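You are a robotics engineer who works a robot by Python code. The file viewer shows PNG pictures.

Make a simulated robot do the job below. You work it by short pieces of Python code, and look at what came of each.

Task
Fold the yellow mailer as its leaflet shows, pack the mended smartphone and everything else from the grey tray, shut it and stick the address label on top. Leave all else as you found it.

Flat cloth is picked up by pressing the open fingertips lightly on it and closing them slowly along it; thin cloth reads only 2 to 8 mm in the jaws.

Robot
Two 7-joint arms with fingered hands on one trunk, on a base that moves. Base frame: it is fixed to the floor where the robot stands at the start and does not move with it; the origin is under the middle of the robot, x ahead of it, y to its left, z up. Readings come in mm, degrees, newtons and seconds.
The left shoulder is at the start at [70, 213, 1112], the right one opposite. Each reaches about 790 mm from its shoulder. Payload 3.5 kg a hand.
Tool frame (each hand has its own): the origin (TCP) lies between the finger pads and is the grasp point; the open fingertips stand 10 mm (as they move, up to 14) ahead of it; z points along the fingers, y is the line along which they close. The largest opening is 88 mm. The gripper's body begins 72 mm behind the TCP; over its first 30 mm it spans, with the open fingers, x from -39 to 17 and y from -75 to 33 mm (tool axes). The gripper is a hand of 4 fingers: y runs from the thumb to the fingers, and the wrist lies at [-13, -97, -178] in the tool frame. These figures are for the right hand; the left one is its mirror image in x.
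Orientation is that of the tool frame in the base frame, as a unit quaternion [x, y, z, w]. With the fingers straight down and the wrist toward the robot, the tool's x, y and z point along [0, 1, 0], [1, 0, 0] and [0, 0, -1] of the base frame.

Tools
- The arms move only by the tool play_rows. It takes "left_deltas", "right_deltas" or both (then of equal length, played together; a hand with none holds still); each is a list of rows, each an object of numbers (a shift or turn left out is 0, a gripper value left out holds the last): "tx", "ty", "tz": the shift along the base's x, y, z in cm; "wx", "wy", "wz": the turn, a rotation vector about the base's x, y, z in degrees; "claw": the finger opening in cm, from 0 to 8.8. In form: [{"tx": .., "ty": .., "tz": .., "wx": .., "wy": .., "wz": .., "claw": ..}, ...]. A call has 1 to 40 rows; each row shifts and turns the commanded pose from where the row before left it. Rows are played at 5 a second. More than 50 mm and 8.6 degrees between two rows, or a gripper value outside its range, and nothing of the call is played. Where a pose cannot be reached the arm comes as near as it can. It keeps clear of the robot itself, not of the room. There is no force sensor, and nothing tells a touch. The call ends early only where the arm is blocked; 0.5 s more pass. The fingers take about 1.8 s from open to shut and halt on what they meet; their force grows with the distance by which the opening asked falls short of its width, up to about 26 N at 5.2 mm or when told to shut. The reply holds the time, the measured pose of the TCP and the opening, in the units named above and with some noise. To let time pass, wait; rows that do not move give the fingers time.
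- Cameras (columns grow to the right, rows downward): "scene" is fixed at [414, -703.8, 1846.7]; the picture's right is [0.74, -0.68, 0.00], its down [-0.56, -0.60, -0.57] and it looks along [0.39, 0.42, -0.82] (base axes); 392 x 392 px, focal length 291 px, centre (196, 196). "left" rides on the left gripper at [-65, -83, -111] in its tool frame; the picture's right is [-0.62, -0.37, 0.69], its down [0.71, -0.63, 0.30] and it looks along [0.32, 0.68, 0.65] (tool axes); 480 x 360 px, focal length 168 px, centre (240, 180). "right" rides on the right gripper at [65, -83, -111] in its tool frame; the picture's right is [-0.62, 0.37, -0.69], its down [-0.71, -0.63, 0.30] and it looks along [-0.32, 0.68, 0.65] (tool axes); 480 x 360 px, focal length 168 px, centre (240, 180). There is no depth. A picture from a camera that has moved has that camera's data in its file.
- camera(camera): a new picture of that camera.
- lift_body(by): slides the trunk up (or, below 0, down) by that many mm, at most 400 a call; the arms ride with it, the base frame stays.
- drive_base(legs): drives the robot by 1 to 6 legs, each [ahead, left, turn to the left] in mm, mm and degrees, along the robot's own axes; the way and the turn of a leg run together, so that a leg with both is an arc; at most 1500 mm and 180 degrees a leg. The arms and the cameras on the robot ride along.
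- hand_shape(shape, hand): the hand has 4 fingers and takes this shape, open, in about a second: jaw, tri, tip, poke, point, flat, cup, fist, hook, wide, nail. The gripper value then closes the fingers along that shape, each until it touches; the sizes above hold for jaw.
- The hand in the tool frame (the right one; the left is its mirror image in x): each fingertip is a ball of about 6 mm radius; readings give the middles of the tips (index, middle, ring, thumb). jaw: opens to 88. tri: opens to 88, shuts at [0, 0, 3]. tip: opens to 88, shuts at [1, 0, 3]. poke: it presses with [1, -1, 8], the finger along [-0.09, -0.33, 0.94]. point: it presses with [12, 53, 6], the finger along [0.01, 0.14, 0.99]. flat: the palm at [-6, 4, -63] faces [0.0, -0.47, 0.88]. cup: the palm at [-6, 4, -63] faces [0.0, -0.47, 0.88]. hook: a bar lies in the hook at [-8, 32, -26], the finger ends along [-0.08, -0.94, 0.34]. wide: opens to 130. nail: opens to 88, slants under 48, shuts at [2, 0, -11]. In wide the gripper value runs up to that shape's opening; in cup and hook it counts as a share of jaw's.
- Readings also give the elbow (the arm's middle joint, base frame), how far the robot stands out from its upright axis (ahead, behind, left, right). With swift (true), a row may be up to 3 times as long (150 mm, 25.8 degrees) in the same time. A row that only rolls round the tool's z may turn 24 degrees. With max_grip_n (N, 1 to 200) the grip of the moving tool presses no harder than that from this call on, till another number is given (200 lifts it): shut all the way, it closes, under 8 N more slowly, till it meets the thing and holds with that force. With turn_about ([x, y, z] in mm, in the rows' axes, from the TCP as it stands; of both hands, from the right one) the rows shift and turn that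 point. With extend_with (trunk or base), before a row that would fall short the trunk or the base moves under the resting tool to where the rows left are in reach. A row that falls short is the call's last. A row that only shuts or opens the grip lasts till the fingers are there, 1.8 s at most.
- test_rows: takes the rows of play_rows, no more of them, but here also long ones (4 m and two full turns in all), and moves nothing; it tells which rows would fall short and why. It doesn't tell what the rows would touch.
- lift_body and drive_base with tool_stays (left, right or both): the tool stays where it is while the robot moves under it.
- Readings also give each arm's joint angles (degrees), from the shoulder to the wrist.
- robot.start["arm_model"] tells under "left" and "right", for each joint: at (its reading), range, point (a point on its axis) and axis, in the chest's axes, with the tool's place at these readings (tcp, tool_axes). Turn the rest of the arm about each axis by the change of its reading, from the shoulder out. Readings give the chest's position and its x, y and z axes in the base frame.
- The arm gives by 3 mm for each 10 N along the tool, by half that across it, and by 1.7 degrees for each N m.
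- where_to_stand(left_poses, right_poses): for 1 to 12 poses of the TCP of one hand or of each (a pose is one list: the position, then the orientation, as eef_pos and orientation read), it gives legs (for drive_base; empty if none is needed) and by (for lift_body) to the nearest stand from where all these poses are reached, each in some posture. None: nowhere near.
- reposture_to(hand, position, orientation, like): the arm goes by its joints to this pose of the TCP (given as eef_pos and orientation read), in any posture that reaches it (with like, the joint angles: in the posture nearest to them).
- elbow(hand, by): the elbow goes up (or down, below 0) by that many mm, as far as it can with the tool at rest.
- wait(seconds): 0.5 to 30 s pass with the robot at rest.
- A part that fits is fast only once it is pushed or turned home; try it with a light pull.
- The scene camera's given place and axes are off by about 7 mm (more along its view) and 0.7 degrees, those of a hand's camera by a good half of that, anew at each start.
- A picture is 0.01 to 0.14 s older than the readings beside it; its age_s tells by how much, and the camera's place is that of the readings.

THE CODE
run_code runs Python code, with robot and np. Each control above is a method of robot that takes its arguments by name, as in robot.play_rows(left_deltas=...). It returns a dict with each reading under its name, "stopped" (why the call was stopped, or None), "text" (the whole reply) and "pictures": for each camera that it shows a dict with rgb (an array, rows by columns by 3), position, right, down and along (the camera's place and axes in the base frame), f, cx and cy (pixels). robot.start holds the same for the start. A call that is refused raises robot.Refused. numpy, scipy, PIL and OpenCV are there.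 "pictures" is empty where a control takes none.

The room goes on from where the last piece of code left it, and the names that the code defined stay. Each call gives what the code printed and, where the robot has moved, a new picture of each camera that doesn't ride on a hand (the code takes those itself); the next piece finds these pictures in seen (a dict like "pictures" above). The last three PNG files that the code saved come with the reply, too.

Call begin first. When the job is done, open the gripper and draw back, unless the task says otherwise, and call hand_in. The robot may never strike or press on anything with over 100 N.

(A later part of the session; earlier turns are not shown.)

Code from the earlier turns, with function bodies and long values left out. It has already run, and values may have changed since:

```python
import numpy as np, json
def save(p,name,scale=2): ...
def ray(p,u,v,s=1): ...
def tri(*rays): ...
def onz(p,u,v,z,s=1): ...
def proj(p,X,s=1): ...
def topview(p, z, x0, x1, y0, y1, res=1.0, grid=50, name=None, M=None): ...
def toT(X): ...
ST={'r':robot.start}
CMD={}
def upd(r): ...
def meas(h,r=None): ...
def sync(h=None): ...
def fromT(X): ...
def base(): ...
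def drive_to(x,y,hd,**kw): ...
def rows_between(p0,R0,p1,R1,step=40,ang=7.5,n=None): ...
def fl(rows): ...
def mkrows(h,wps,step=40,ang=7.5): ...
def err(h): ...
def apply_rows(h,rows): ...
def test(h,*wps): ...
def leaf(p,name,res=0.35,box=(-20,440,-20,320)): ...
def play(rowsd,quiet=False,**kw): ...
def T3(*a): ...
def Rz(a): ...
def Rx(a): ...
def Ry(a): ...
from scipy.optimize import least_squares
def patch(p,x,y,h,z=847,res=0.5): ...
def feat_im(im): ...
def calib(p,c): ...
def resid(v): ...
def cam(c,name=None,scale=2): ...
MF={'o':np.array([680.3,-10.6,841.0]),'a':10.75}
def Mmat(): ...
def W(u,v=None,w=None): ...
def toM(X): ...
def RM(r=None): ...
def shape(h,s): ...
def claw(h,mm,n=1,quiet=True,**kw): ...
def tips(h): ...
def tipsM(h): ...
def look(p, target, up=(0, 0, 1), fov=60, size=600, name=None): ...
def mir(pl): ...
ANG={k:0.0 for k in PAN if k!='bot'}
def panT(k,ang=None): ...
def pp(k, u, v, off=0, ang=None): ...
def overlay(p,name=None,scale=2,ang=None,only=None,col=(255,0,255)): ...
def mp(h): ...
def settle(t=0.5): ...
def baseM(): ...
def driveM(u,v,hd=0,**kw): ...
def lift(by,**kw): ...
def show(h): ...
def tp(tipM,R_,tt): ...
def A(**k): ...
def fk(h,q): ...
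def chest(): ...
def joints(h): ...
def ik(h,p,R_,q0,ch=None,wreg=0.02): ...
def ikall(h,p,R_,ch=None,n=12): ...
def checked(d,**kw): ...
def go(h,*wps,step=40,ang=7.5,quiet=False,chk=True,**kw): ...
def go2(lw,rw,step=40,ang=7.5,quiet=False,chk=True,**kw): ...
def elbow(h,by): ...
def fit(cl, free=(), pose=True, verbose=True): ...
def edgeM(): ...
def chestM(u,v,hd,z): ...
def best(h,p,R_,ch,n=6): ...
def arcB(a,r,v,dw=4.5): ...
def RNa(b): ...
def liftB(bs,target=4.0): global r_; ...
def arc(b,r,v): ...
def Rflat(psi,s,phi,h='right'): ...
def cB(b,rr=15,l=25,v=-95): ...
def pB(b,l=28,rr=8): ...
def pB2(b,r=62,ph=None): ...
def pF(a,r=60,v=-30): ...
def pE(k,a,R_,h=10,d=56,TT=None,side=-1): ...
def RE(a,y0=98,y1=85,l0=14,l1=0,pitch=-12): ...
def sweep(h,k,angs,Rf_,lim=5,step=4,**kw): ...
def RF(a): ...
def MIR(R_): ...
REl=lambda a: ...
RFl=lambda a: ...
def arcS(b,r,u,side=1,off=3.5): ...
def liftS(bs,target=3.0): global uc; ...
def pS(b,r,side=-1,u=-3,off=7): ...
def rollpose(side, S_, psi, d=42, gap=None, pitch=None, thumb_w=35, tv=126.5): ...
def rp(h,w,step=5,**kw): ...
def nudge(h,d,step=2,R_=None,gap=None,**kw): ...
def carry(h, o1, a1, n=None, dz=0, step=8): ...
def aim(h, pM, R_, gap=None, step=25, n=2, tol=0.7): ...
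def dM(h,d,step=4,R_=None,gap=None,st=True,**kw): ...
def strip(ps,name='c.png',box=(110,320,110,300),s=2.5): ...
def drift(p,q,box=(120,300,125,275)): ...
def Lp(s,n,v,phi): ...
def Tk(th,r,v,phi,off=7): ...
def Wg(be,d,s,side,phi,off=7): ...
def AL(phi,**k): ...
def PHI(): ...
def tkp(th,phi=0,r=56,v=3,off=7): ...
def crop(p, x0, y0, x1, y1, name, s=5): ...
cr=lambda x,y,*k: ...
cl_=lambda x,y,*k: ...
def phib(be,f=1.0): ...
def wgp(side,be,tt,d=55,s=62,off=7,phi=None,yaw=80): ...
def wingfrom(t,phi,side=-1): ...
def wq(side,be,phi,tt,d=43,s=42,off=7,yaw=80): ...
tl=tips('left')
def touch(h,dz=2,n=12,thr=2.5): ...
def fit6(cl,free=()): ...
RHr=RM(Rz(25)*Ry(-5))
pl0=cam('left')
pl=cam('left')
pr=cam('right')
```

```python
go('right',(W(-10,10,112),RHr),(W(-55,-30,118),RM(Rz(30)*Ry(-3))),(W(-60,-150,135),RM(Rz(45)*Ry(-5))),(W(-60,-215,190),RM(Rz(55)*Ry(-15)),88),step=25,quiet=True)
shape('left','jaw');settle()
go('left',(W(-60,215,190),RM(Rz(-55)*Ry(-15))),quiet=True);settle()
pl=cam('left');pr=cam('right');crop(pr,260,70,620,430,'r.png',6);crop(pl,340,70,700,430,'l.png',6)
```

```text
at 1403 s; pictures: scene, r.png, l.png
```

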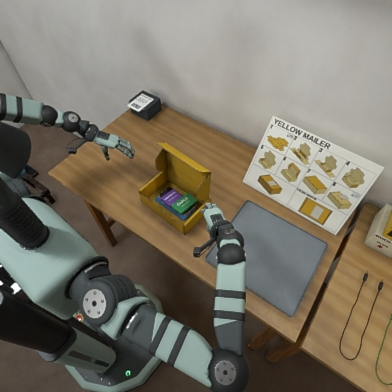

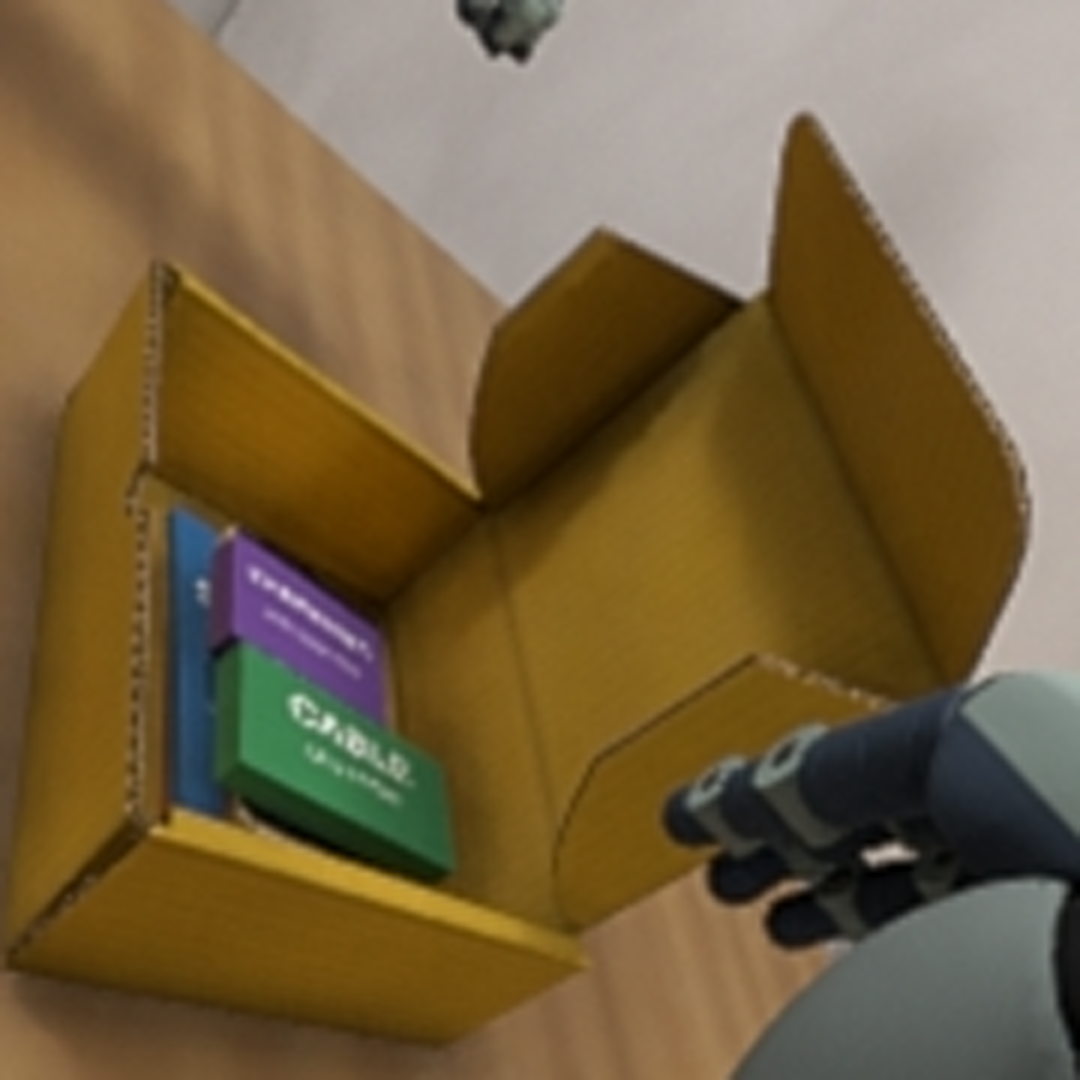

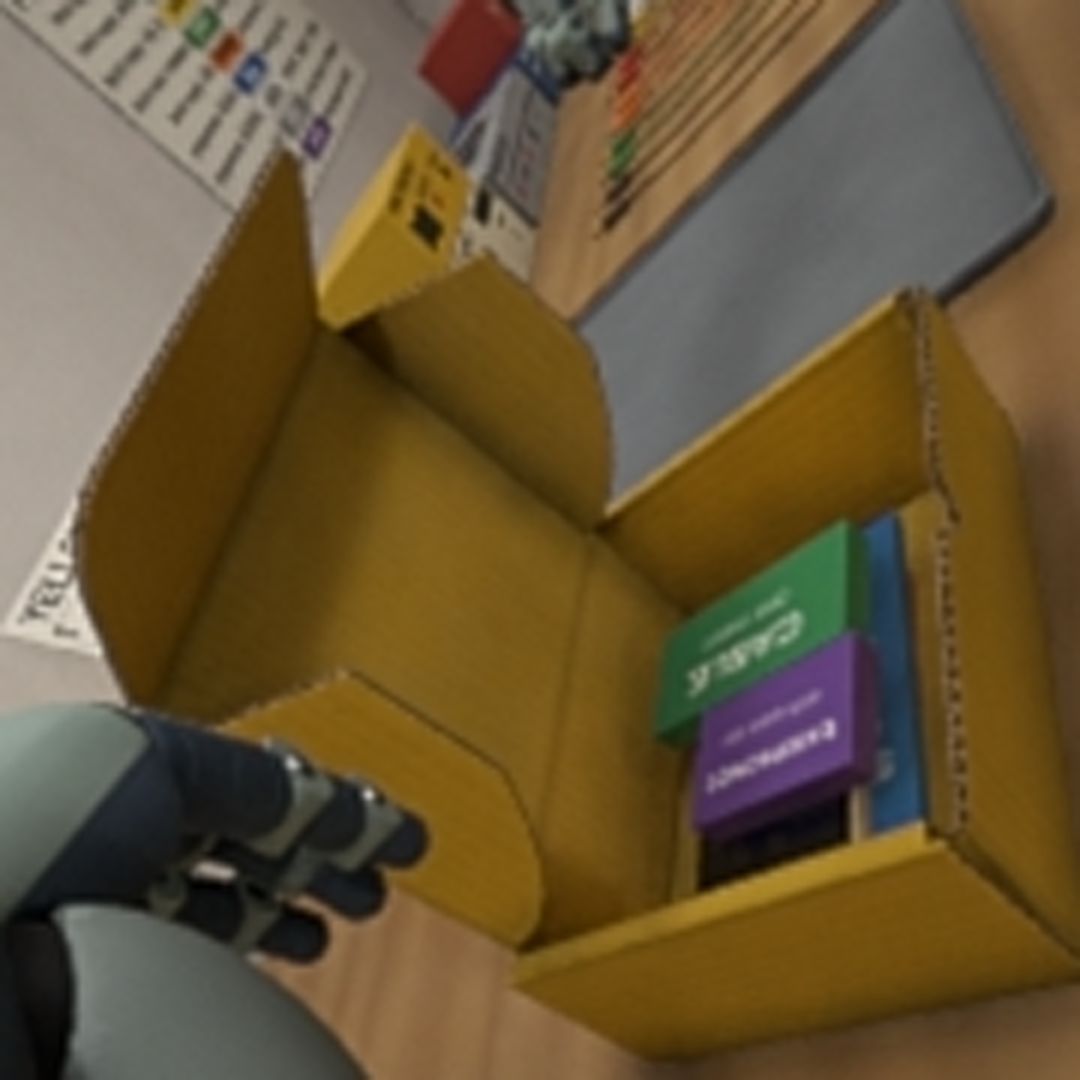

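```python
cr=lambda x,y,*k:(pr,260+x/3,70+y/3,2,*k);cl_=lambda x,y,*k:(pl,340+x/3,70+y/3,2,*k)
ANG['wL']=96.;ANG['wR']=96.
fit([cr(157,262,'F',-153,116.5),cr(131,822,'F',-153,-116.5),cr(8,965,'SR',-77.5,-119),cr(64,410,'SL',-77.5,119),cr(586,964,'SR',78,-196),cr(438,1045,'SR',78,-119),cr(603,228,'wL',273,175),cr(497,328,'wL',217,175),cr(757,654,'wR',273,-175),cr(598,757,'wR',217,-175),cr(803,113,'tuck',372,95),cr(768,292,'lid',302.5,104),
 cl_(920,288,'F',-153,-116.5),cl_(960,830,'F',-153,116.5),cl_(1020,432,'SR',-77.5,-119),cl_(513,985,'SL',78,196),cl_(652,1062,'SL',78,119),cl_(488,253,'wR',273,-175),cl_(590,346,'wR',217,-175),cl_(346,671,'wL',273,175),cl_(500,766,'wL',217,175),cl_(290,148,'tuck',372,-95),cl_(320,320,'lid',302.5,-104)],free=['F','B','lid','tuck','wL','wR'])
print(PHI(),baseM(),pp('B',154,0),pp('F',-153,50))
HG=pp('B',154,0)+[0,0,0.3];HG[1]=0
settle();tr=tips('right');print(tr)
```

```text
MF {'o': array([ 784.9, -183. ,  841. ]), 'a': np.float64(6.9764829334745)} {'F': 85.7, 'B': 92.6, 'lid': -5.4, 'tuck': 52.6, 'wL': 97.7, 'wR': 94.4} res px [-0.2 -0.1  0.4 -1.  -1.5  0.2 -0.7  0.4  0.5  0.   0.7  0.3  0.5 -0.2 -1.   0.8  0.4 -0.1 -1.2  0.7 -0.9 -1.4 -0.5  1.2 -0.3 -0.6 -0.1 -0.1 -0.9
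 -0.3 -1.6 -0.6 -0.4  0.1 -1.8 -0.6  0.2  0.9 -1.3 -0.7  0.6  0.8 -0.7 -1.4 -0.4  1.3]
-2.8159762280093616 (array([-496.4,    7.9]), np.float64(0.22351706652549996)) [73.   0.  78.4] [-81.8  50.   77.8]
[[  4.9  50.6   2.4]
 [ -9.4  49.7   2.8]
 [-22.9  50.3  -0.2]
 [ -0.4 -50.4   1.1]]
at 1404 s; pictures: scene
```

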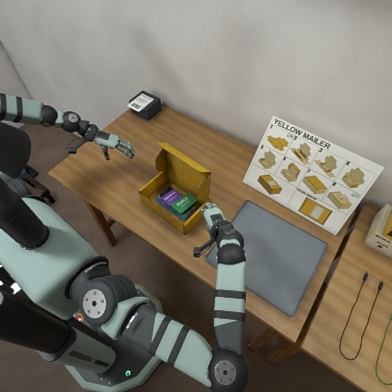

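```python
VT=22
def thp(th,phi,pitch,r=46,off=7,gap=88):
    R_=RM(Ry(pitch));t=np.array([0,-(gap/2+6),1.5])
    return (*tp(Tk(th,r,VT,phi,off),R_,t),gap)
w=thp(53,-3,12,off=25)
go('right',(W(-60,-170,310),RM(Rz(35))),(W(20,-20,335),RM(Rz(5)*Ry(5))),w,step=30,quiet=True);settle();show('right');print(Tk(53,46,VT,-3,25))
go('right',thp(55,-3,12),thp(60,5,10),thp(64,15,6),thp(66,23,3),thp(67,31,0),step=6,quiet=True);settle();show('right')
pl=cam('left');overlay(pl,'l.png',ang=AL(31,tuck=67));pr=cam('right');overlay(pr,'r.png',ang=AL(31,tuck=67))
```

```text
right tcpM [110.6  23.7 264. ] cmdM [110.9  22.  266.8] tipsM [[159.7, 28.5, 251.2], [158.7, 14.2, 251.0], [159.9, 0.7, 253.9], [61.1, 23.4, 273.3]]
[ 61.6  22.  275.7]
right tcpM [ -2.   22.4 207.2] cmdM [  0.  22. 208.] tipsM [[48.6, 27.4, 204.6], [47.8, 13.1, 204.2], [48.4, -0.4, 207.2], [-48.3, 23.3, 205.8]]
at 1415 s; pictures: scene, l.png, r.png
```

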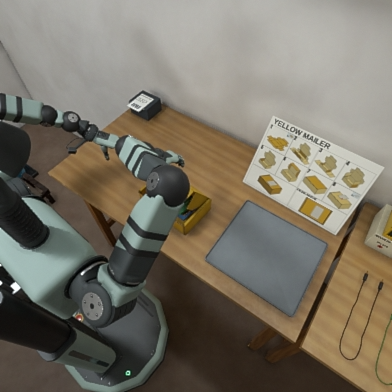

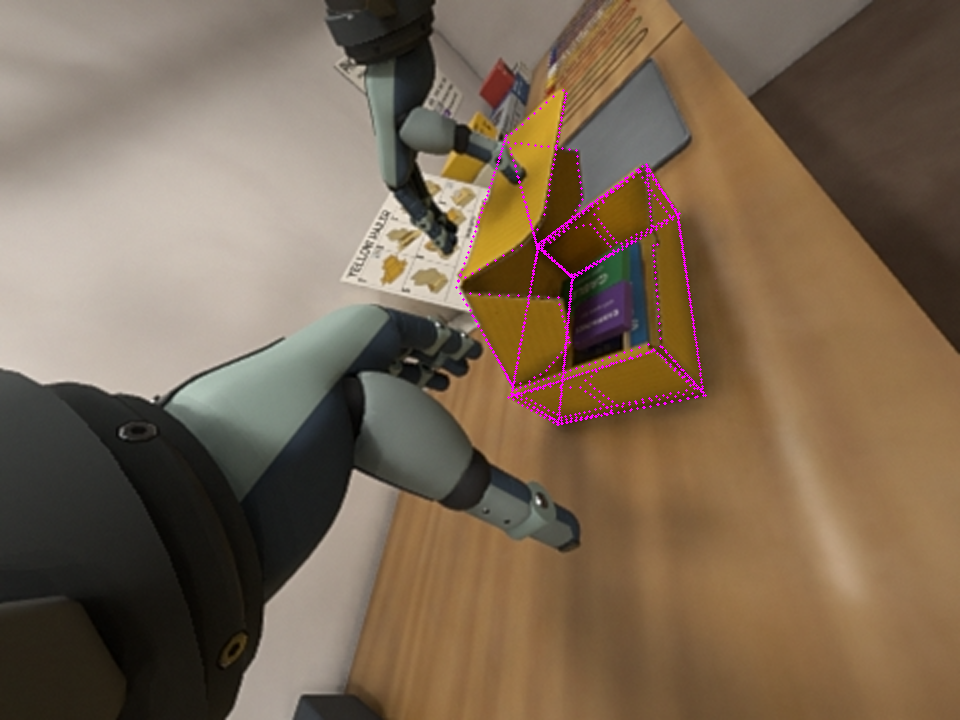

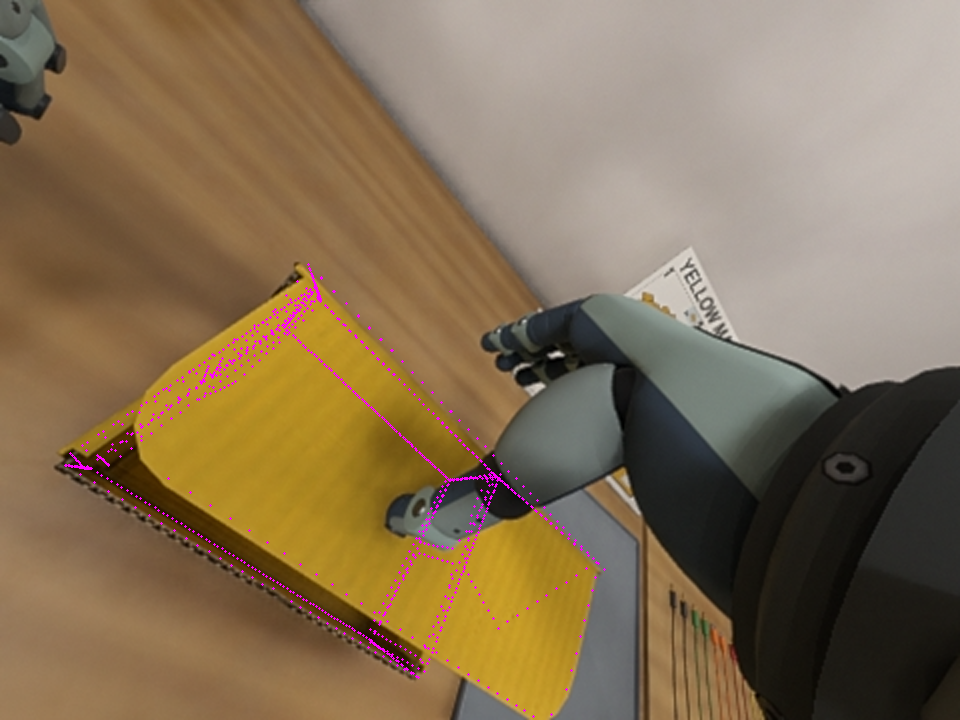

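```python
go('right',thp(68,38,-4),thp(69,44,-9),thp(70,50,-14),step=5,quiet=True);settle();show('right');print(err('right'))
pl=cam('left');overlay(pl,'l.png',ang=AL(50,tuck=70));pr=cam('right');overlay(pr,'r.png',ang=AL(50,tuck=70));crop(pl,440,120,760,440,'c.png',6)
```

```text
right tcpM [-37.7  23.2 170.2] cmdM [-35.9  22.  170.8] tipsM [[12.0, 27.9, 180.1], [11.2, 13.6, 179.4], [11.0, 0.1, 182.4], [-82.3, 24.5, 157.5]]
(array([-1.9,  1. , -0.6]), array([ 0.2,  0.1, -0.2]))
at 1421 s; pictures: scene, l.png, r.png, c.png
```

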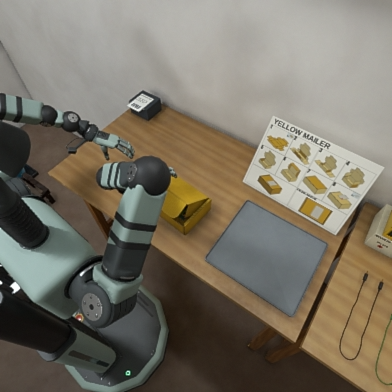

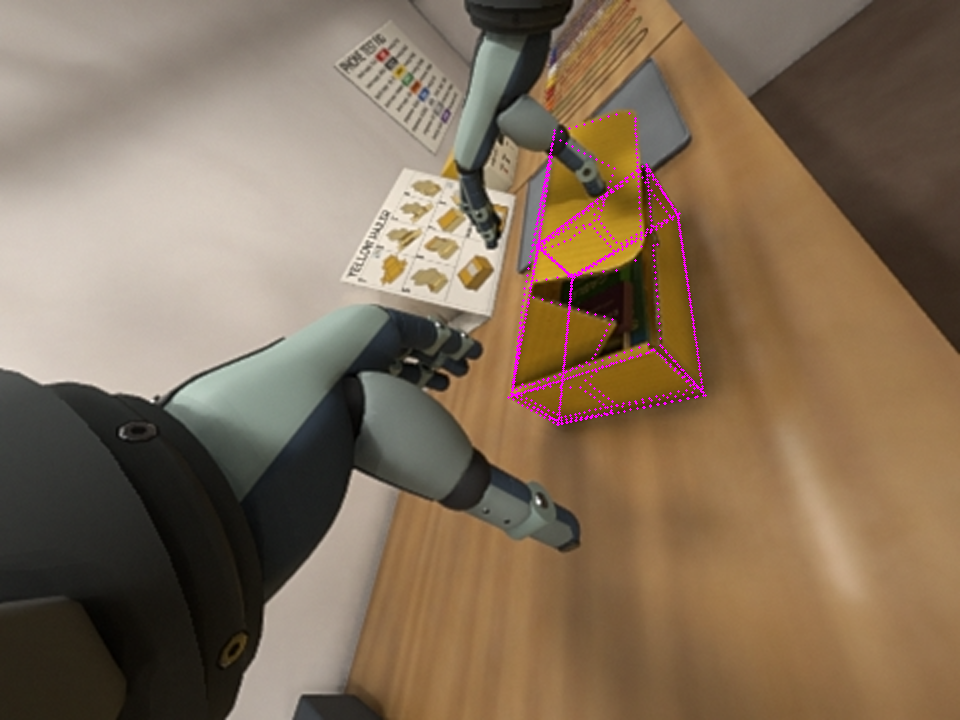

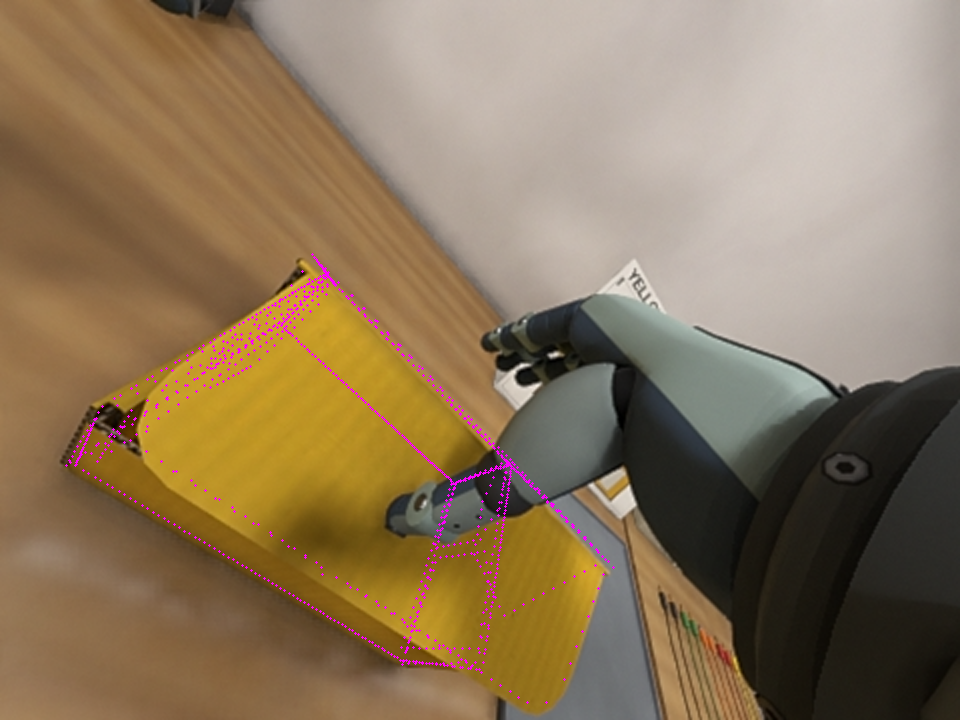

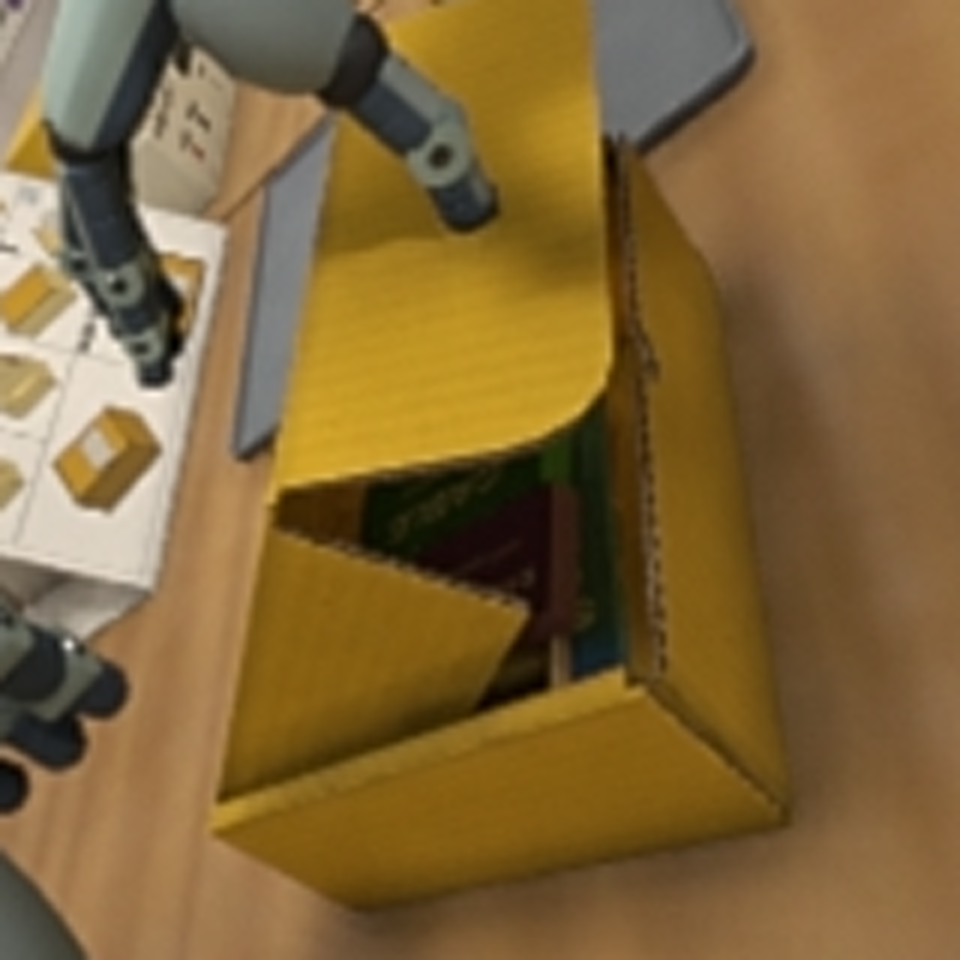

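```python
RS=RM(Ry(5)*Rz(-80))
go('left',(W(20,240,150),RM(Rz(-70)),0),(W(94,190,105),RS),(W(96,40,90),RS),(W(94,30,55),RS),step=20,quiet=True)
aim('left',(87,28,52),RS,step=4,n=1)
pl=cam('left');overlay(pl,'l.png',ang=AL(50,tuck=70));ps=cam('scene');look(ps,W(0,0,80),fov=16,size=700,name='s.png')
```

```text
left tcpM [87.1 27.5 53.2] cmdM [86.6 28.7 54.3] tipsM [[81.9, 26.1, 51.8], [94.9, 28.0, 49.0], [110.4, 28.5, 51.8], [88.4, 25.1, 52.8]]
at 1430 s; pictures: scene, l.png, s.png
```

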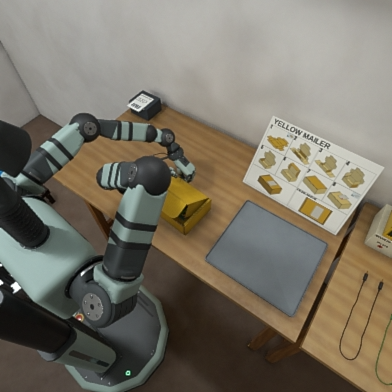

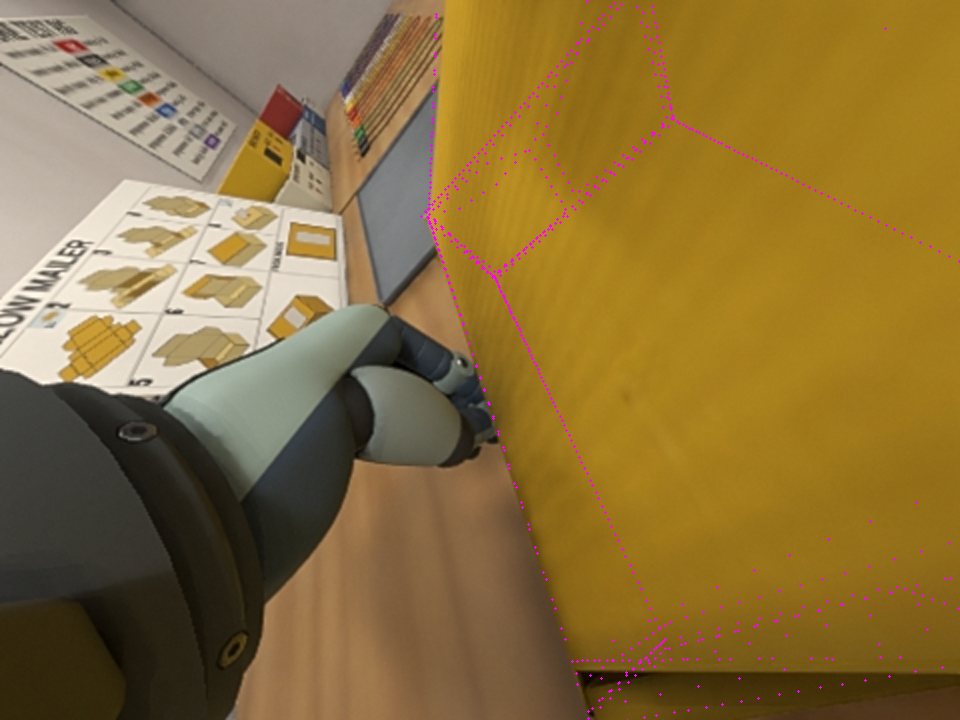

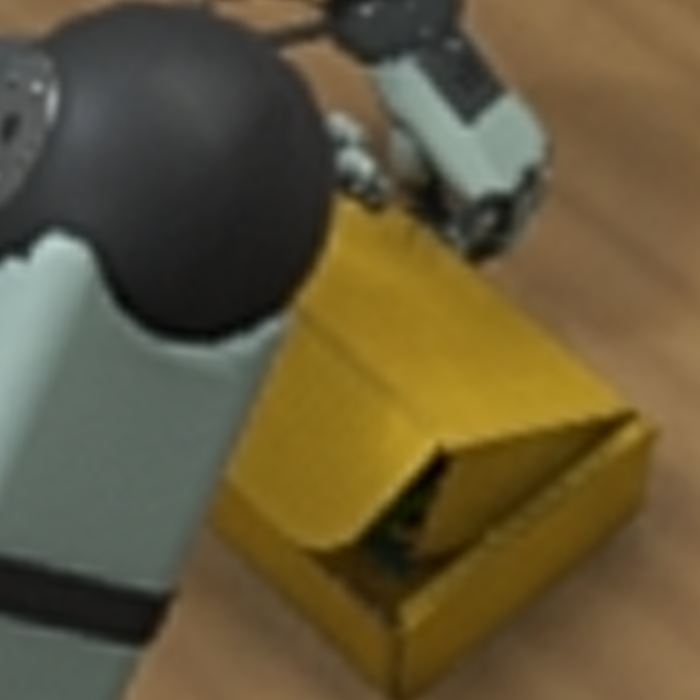

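```python
go('right',thp(78,52,-18),thp(86,53,-22),thp(94,54,-25),thp(100,55,-27),step=3,quiet=True);settle();show('right');print(Tk(100,46,VT,55),err('right'),err('left'))
pr=cam('right');overlay(pr,'r.png',ang=AL(55,tuck=100));pl=cam('left');overlay(pl,'l.png',ang=AL(55,tuck=100));ps=cam('scene');look(ps,W(0,0,80),fov=16,size=700,name='s.png')
```

```text
right tcpM [-32.8  22.9 147.4] cmdM [-30.5  22.  149.2] tipsM [[13.5, 28.1, 167.9], [12.9, 13.8, 167.1], [12.2, 0.3, 170.1], [-76.8, 22.6, 124.5]]
[-74.4  22.  125.2] (array([-2.4,  0.6, -1.8]), array([-0.1,  0.5,  0.3])) (array([ 1.2, -0.8, -0.9]), array([ 0. , -0.2,  0.1]))
at 1436 s; pictures: scene, r.png, l.png, s.png
```

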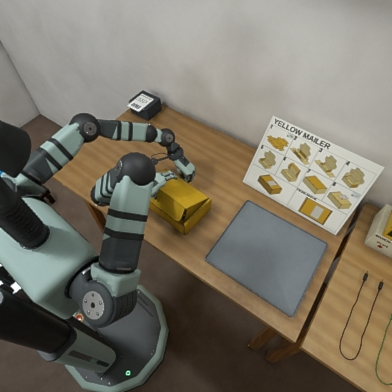

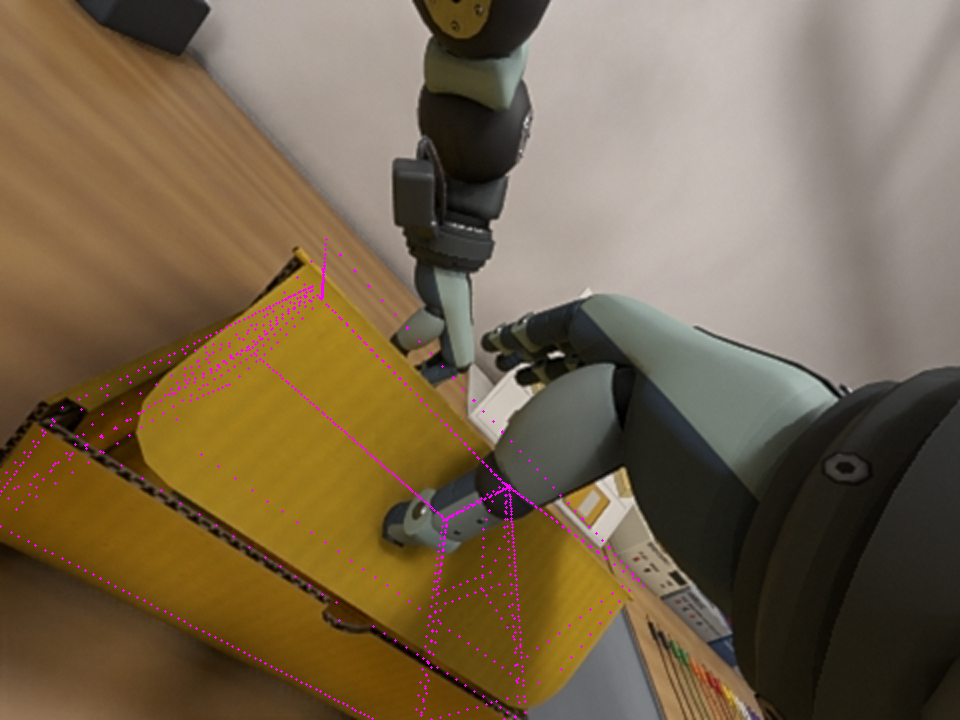

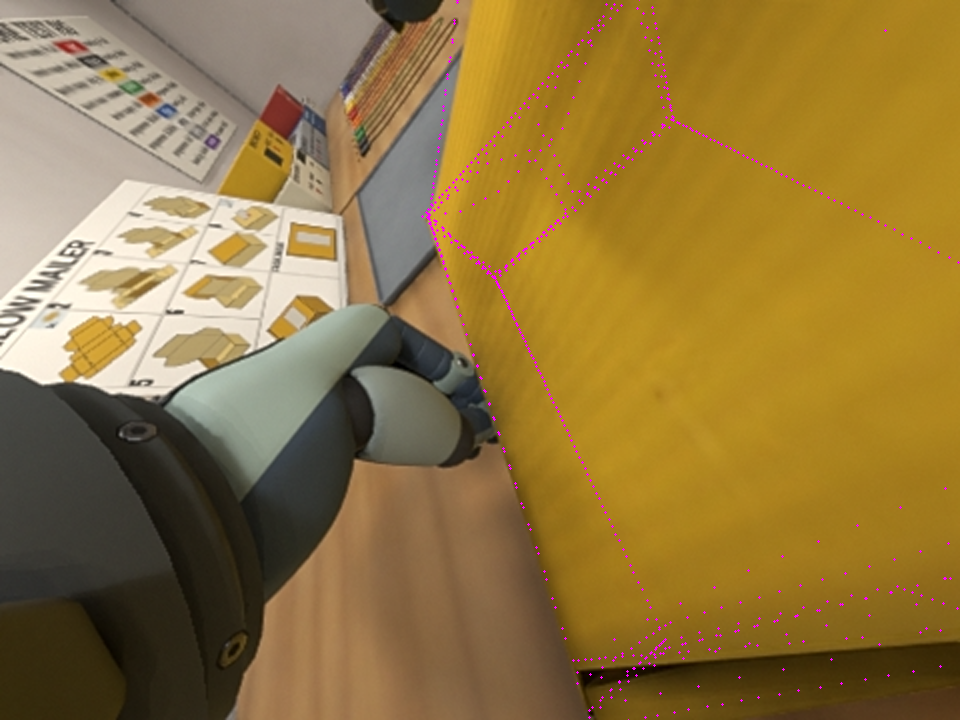

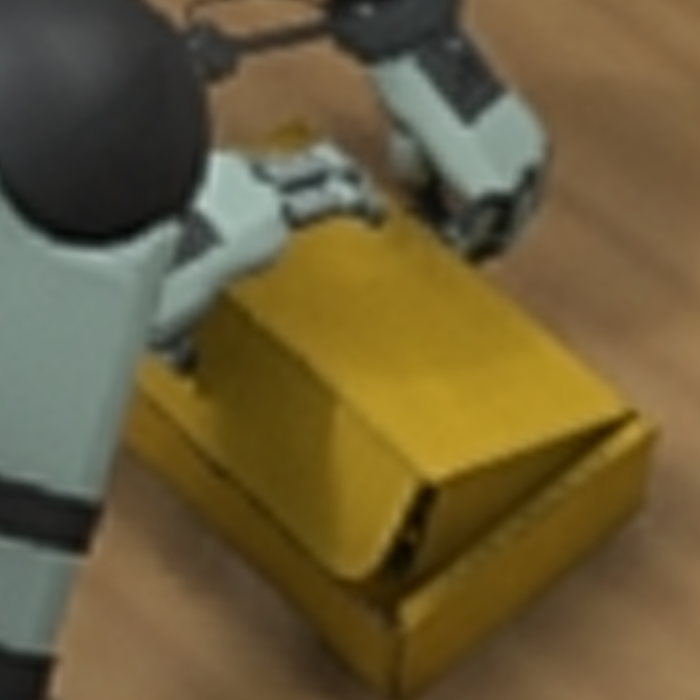

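```python
def tuckfit(p,cornerL,cornerR,edge):
    def f(v):
        an=AL(v[0],tuck=v[1]);r=[]
        for c,vv in ((cornerL,108),(cornerR,-108)):
            if c is not None: r+=list((proj(p,W(pp('lid',302.5,vv,0,an)),2)-c)/2)
        a,b=[proj(p,W(pp('tuck',375,vv,-1,an)),2) for vv in (60,-60)];n=np.array([b[1]-a[1],a[0]-b[0]]);n/=np.linalg.norm(n)
        return np.array(r+[(np.array(e)-a)@n/2 for e in edge])
    s=least_squares(f,[58,97]);an=AL(s.x[0],tuck=s.x[1]);tip=pp('tuck',375,0,-1,an)
    print('phi,theta',s.x,'tip',tip,'radius',np.linalg.norm((tip-HG)[[0,2]]).round(1),'res',f(s.x));return s.x
crop(pr,120,400,560,720,'c.png',5)
x=tuckfit(pr,(297,249),(632,597),[(200,505),(400,626)])
t=tipsM('right')[3];print(t)
for px in [(100,450),(250,548),(450,668)]: print(toM(onz(pr,*px,841+78,2)))
```

```text
phi,theta [58.3 95.1] tip [-86.7   0.   92. ] radius 160.3 res [ 3.3  3.6  1.4  1.8 -1.9  2.4]
[-76.8  22.6 124.5]
[-81.7 103.5  78. ]
[-82.1  49.8  78. ]
[-79.4 -57.9  78. ]
at 1436 s; pictures: c.png
```

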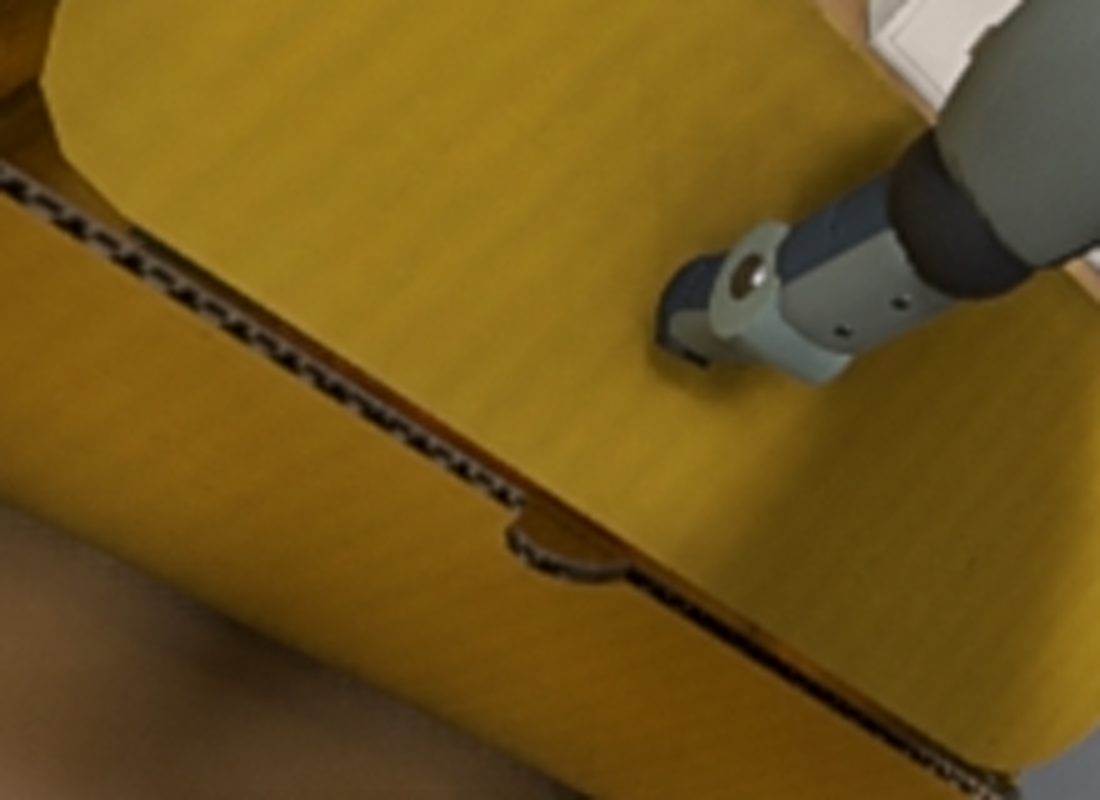

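```python
dM('right',(6.5,0,-1.5),step=2);print(err('right'),err('left'))
pr=cam('right','r.png');ps=cam('scene');look(ps,W(0,0,80),fov=16,size=700,name='s.png');pl=cam('left');overlay(pl,'l.png',ang=AL(58,tuck=100))
```

```text
right tcp [-26.1  22.6 146.2] tips [[20.1, 27.8, 166.8], [19.6, 13.5, 166.0], [18.9, -0.0, 169.0], [-68.6, 22.6, 124.3]] gap 78.2
(array([-2.1,  0.3, -1.5]), array([-0.1,  0.3,  0.3])) (array([ 1.2, -0.8, -0.8]), array([ 0. , -0.2,  0.1]))
at 1441 s; pictures: scene, r.png, s.png, l.png
```

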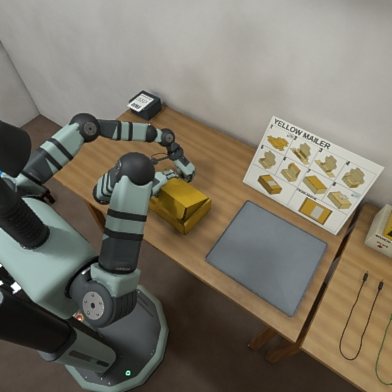

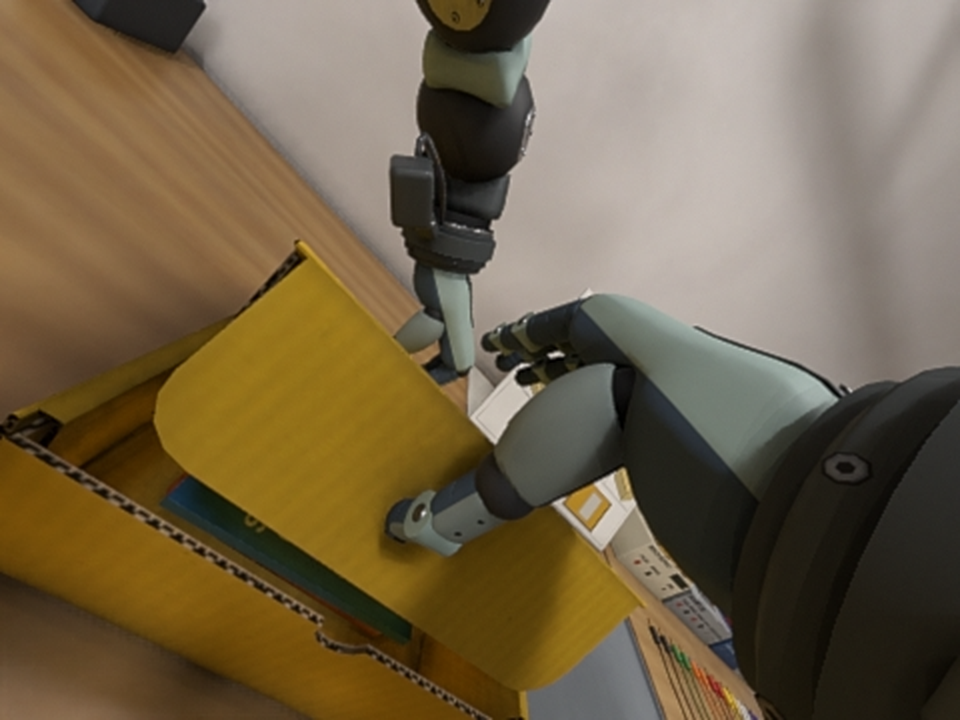

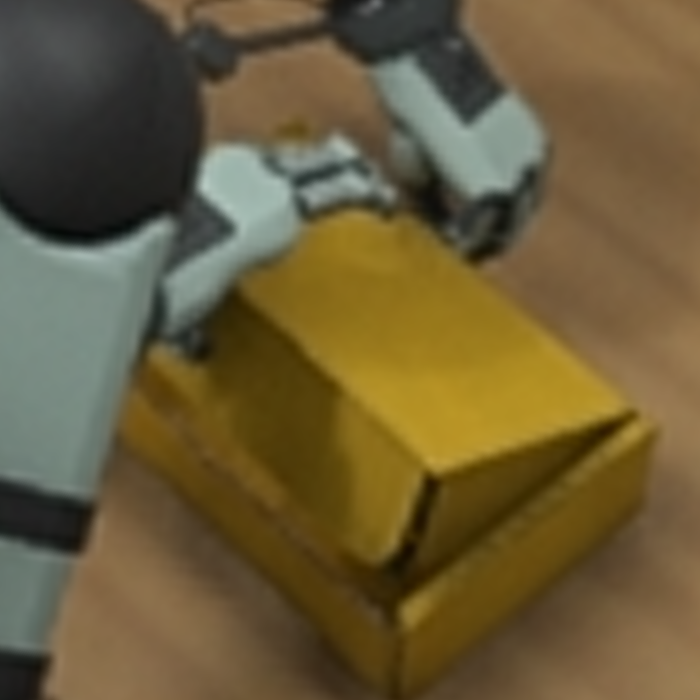

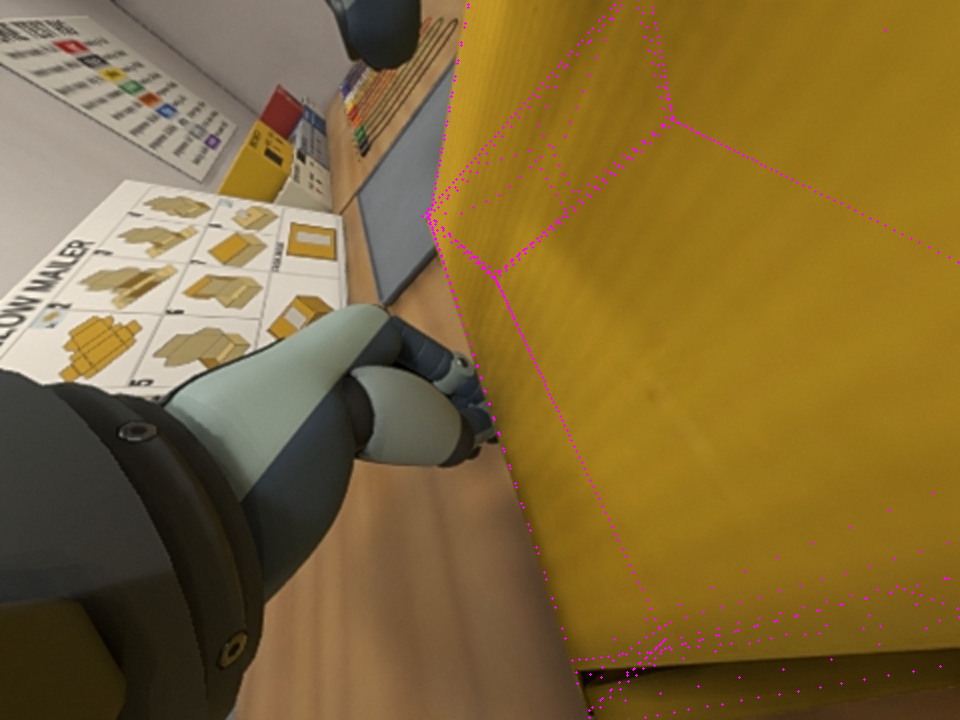

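```python
x=tuckfit(pr,(299,241),(642,605),[(230,502),(450,652)])
def about_hinge(h,dphi,dr=0,keep=0.0,n=None,tipi=3):
    p,R0=CMD[h];t=toM(p+R0.apply(tips(h)[tipi]));tt=tips(h)[tipi];wps=[]
    n=n or int(abs(dphi)/2)+1
    for s in np.linspace(0,1,n+1)[1:]:
        q=t-HG;rad=np.hypot(q[0],q[2]);q=q*np.array([1+dr*s/rad,1,1+dr*s/rad]);q=Ry(-dphi*s).apply(q)+HG
        R_=Rz(MF['a'])*Ry(-dphi*s*keep)*Rz(-MF['a'])*R0
        wps.append(tp(q,R_,tt))
    go(h,*wps,step=6,quiet=True);settle();show(h)
if x[1]>101:
    about_hinge('right',11.5,dr=0.5,keep=0.5)
    pr=cam('right','r.png');ps=cam('scene');look(ps,W(0,0,80),fov=16,size=700,name='s.png');print(err('right'))
```

```text
phi,theta [ 56.7 104.3] tip [-75.7   0.   91.8] radius 149.3 res [ 1.8  2.5  1.3  0.8  0.2 -0.2]
right hand would fall short: row 2, 3, 4, 5, 6 (row 2: the arm would meet the robot's body; short by 5.0 mm and 1.0 degrees; another posture of the arm reaches the last pose; with extend_with the robot looks for a place from which the rows are in reach)
right fingertips at the last pose, as now bent (base frame): [[790.0, -154.0, 988.0], [792.0, -168.0, 987.0], [792.0, -182.0, 989.0], [708.0, -169.0, 936.0]]
Traceback (most recent call last):
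  File "code203", line 11, in <module>
    about_hinge('right',11.5,dr=0.5,keep=0.5)
    ~~~~~~~~~~~^^^^^^^^^^^^^^^^^^^^^^^^^^^^^^
  File "code203", line 9, in about_hinge
    go(h,*wps,step=6,quiet=True);settle();show(h)
    ~~^^^^^^^^^^^^^^^^^^^^^^^^^^
  File "code20", line 36, in go
    if chk: checked({h:rows[i:i+40]})
            ~~~~~~~^^^^^^^^^^^^^^^^^^
  File "code20", line 32, in checked
    print(r['text']);raise RuntimeError('not in reach; nothing moved')
                     ^^^^^^^^^^^^^^^^^^^^^^^^^^^^^^^^^^^^^^^^^^^^^^^^^
RuntimeError: not in reach; nothing moved
at 1443 s; pictures: scene
```

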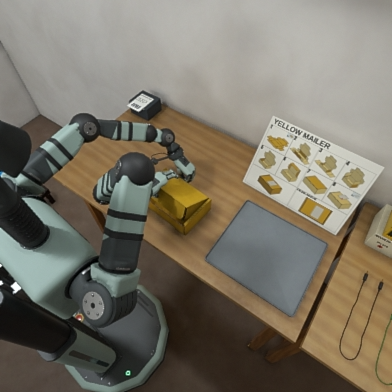

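```python
print(joints('right'),[ (k,ST['r'][k]) for k in ST['r'] if 'elbow' in k])
def hinge_wps(h,dphi,dr=0,dpitch=0,dyaw=0,tipi=3):
    p,R0=CMD[h];tt=tips(h)[tipi];t=toM(p+R0.apply(tt));wps=[]
    n=int(abs(dphi)/2)+1
    for s in np.linspace(0,1,n+1)[1:]:
        q=t-HG;rad=np.hypot(q[0],q[2]);q=q*np.array([1+dr*s/rad,1,1+dr*s/rad]);q=Ry(-dphi*s).apply(q)+HG
        R_=Rz(MF['a']+dyaw*s)*Ry(dpitch*s)*Rz(-MF['a'])*R0
        wps.append(tp(q,R_,tt))
    return wps
for dp,dy in [(0,0),(5,0),(0,10),(3,-8)]:
    rows,_=mkrows('right',hinge_wps('right',11.5,0.5,dp,dy),6,7.5);print(dp,dy,robot.test_rows(right_deltas=rows)['text'][:260])
```

```text
[129.7 -17.2  56.3 121.3  80.3  32.9  52.6] [('left_elbow', [622.0, 30.1, 1218.0]), ('right_elbow', [595.6, -303.3, 1325.0])]
0 0 right hand would fall short: row 5, 6 (row 5: the arm would meet the robot's body; short by 5.0 mm and 0.0 degrees; another posture of the arm reaches the last pose; with extend_with the robot looks for a place from which the rows are in reach)
right fingertip
5 0 every row is in reach
right fingertips at the last pose, as now bent (base frame): [[798.0, -153.0, 972.0], [800.0, -167.0, 971.0], [801.0, -181.0, 973.0], [708.0, -169.0, 937.0]]
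0 10 every row is in reach
right fingertips at the last pose, as now bent (base frame): [[791.0, -139.0, 979.0], [795.0, -152.0, 978.0], [798.0, -166.0, 981.0], [708.0, -169.0, 936.0]]
3 -8 right hand would fall short: row 3, 4, 5, 6 (row 3: the arm would meet the robot's body; short by 4.0 mm and 1.0 degrees; another posture of the arm reaches the last pose; with extend_with the robot looks for a place from which the rows are in reach)
right fin
at 1445 s; pictures: scene
```

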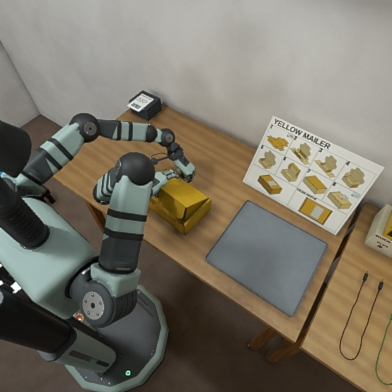

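```python
go('right',*hinge_wps('right',12,0.5,3,7),step=6,quiet=True);settle();show('right');print(err('right'))
pr=cam('right','r.png');ps=cam('scene');look(ps,W(0,0,80),fov=16,size=700,name='s.png')
```

```text
right tcpM [-32.   27.1 116.6] cmdM [-30.4  27.3 115.5] tipsM [[14.3, 37.5, 134.9], [15.3, 23.2, 134.2], [16.3, 9.7, 137.1], [-75.1, 22.3, 97.1]]
(array([-1.6, -0.4,  1.1]), array([ 0.1,  0.1, -0.2]))
at 1450 s; pictures: scene, r.png, s.png
```

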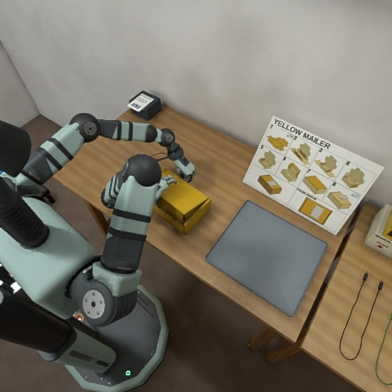

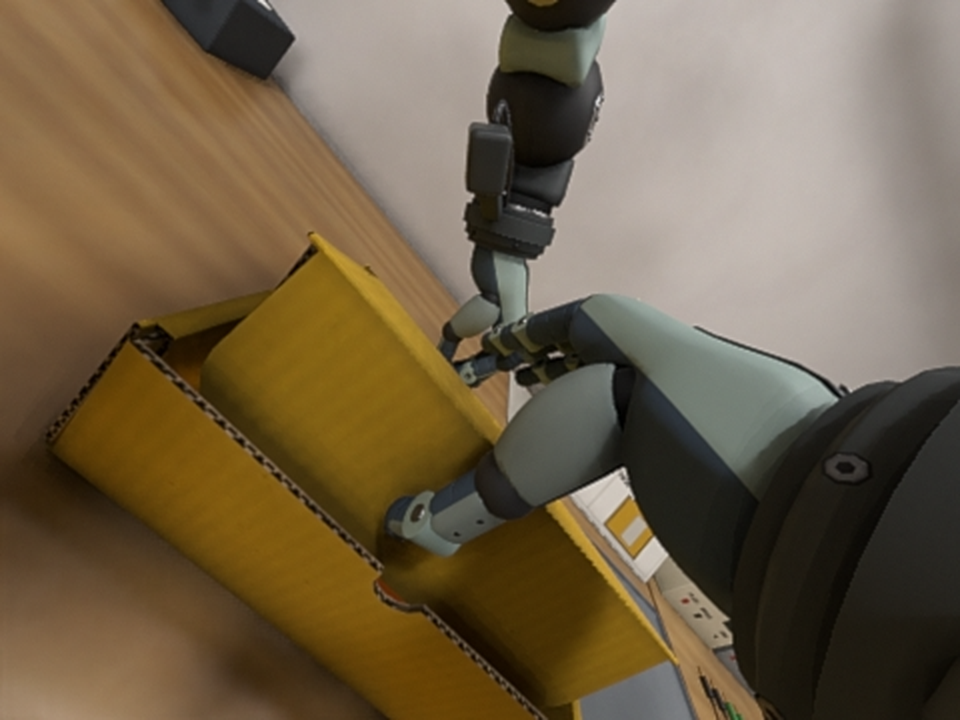

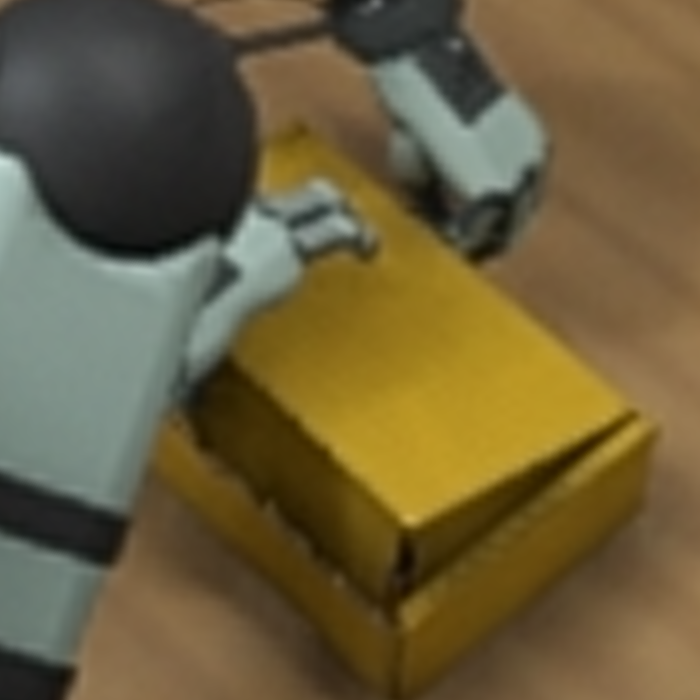

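```python
go('right',*hinge_wps('right',3.2,0.5,3,2),step=6,quiet=True);settle();show('right')
pr=cam('right');x=tuckfit(pr,None,None,[(0,0)]) if False else None
go('right',*hinge_wps('right',0.5,0.5,10,0),step=4,ang=3,quiet=True);settle();show('right');print(err('right'))
pr=cam('right','r.png');ps=cam('scene');look(ps,W(0,0,80),fov=16,size=700,name='s.png');pl=cam('left');overlay(pl,'l.png',ang=AL(70,tuck=100))
```

```text
right tcpM [-33.5  27.5 103.3] cmdM [-30.9  28.8 105. ] tipsM [[13.3, 39.8, 119.1], [14.9, 25.6, 118.3], [16.5, 12.2, 121.2], [-78.1, 21.8, 86.5]]
right tcpM [-31.3  29.1  94.2] cmdM [-29.2  28.8  95.8] tipsM [[17.6, 41.4, 101.7], [18.9, 27.1, 100.7], [21.0, 13.7, 103.3], [-77.7, 22.3, 85.5]]
(array([-2.1, -0. , -1.6]), array([-0.2,  0. , -0. ]))
at 1456 s; pictures: scene, r.png, s.png, l.png
```

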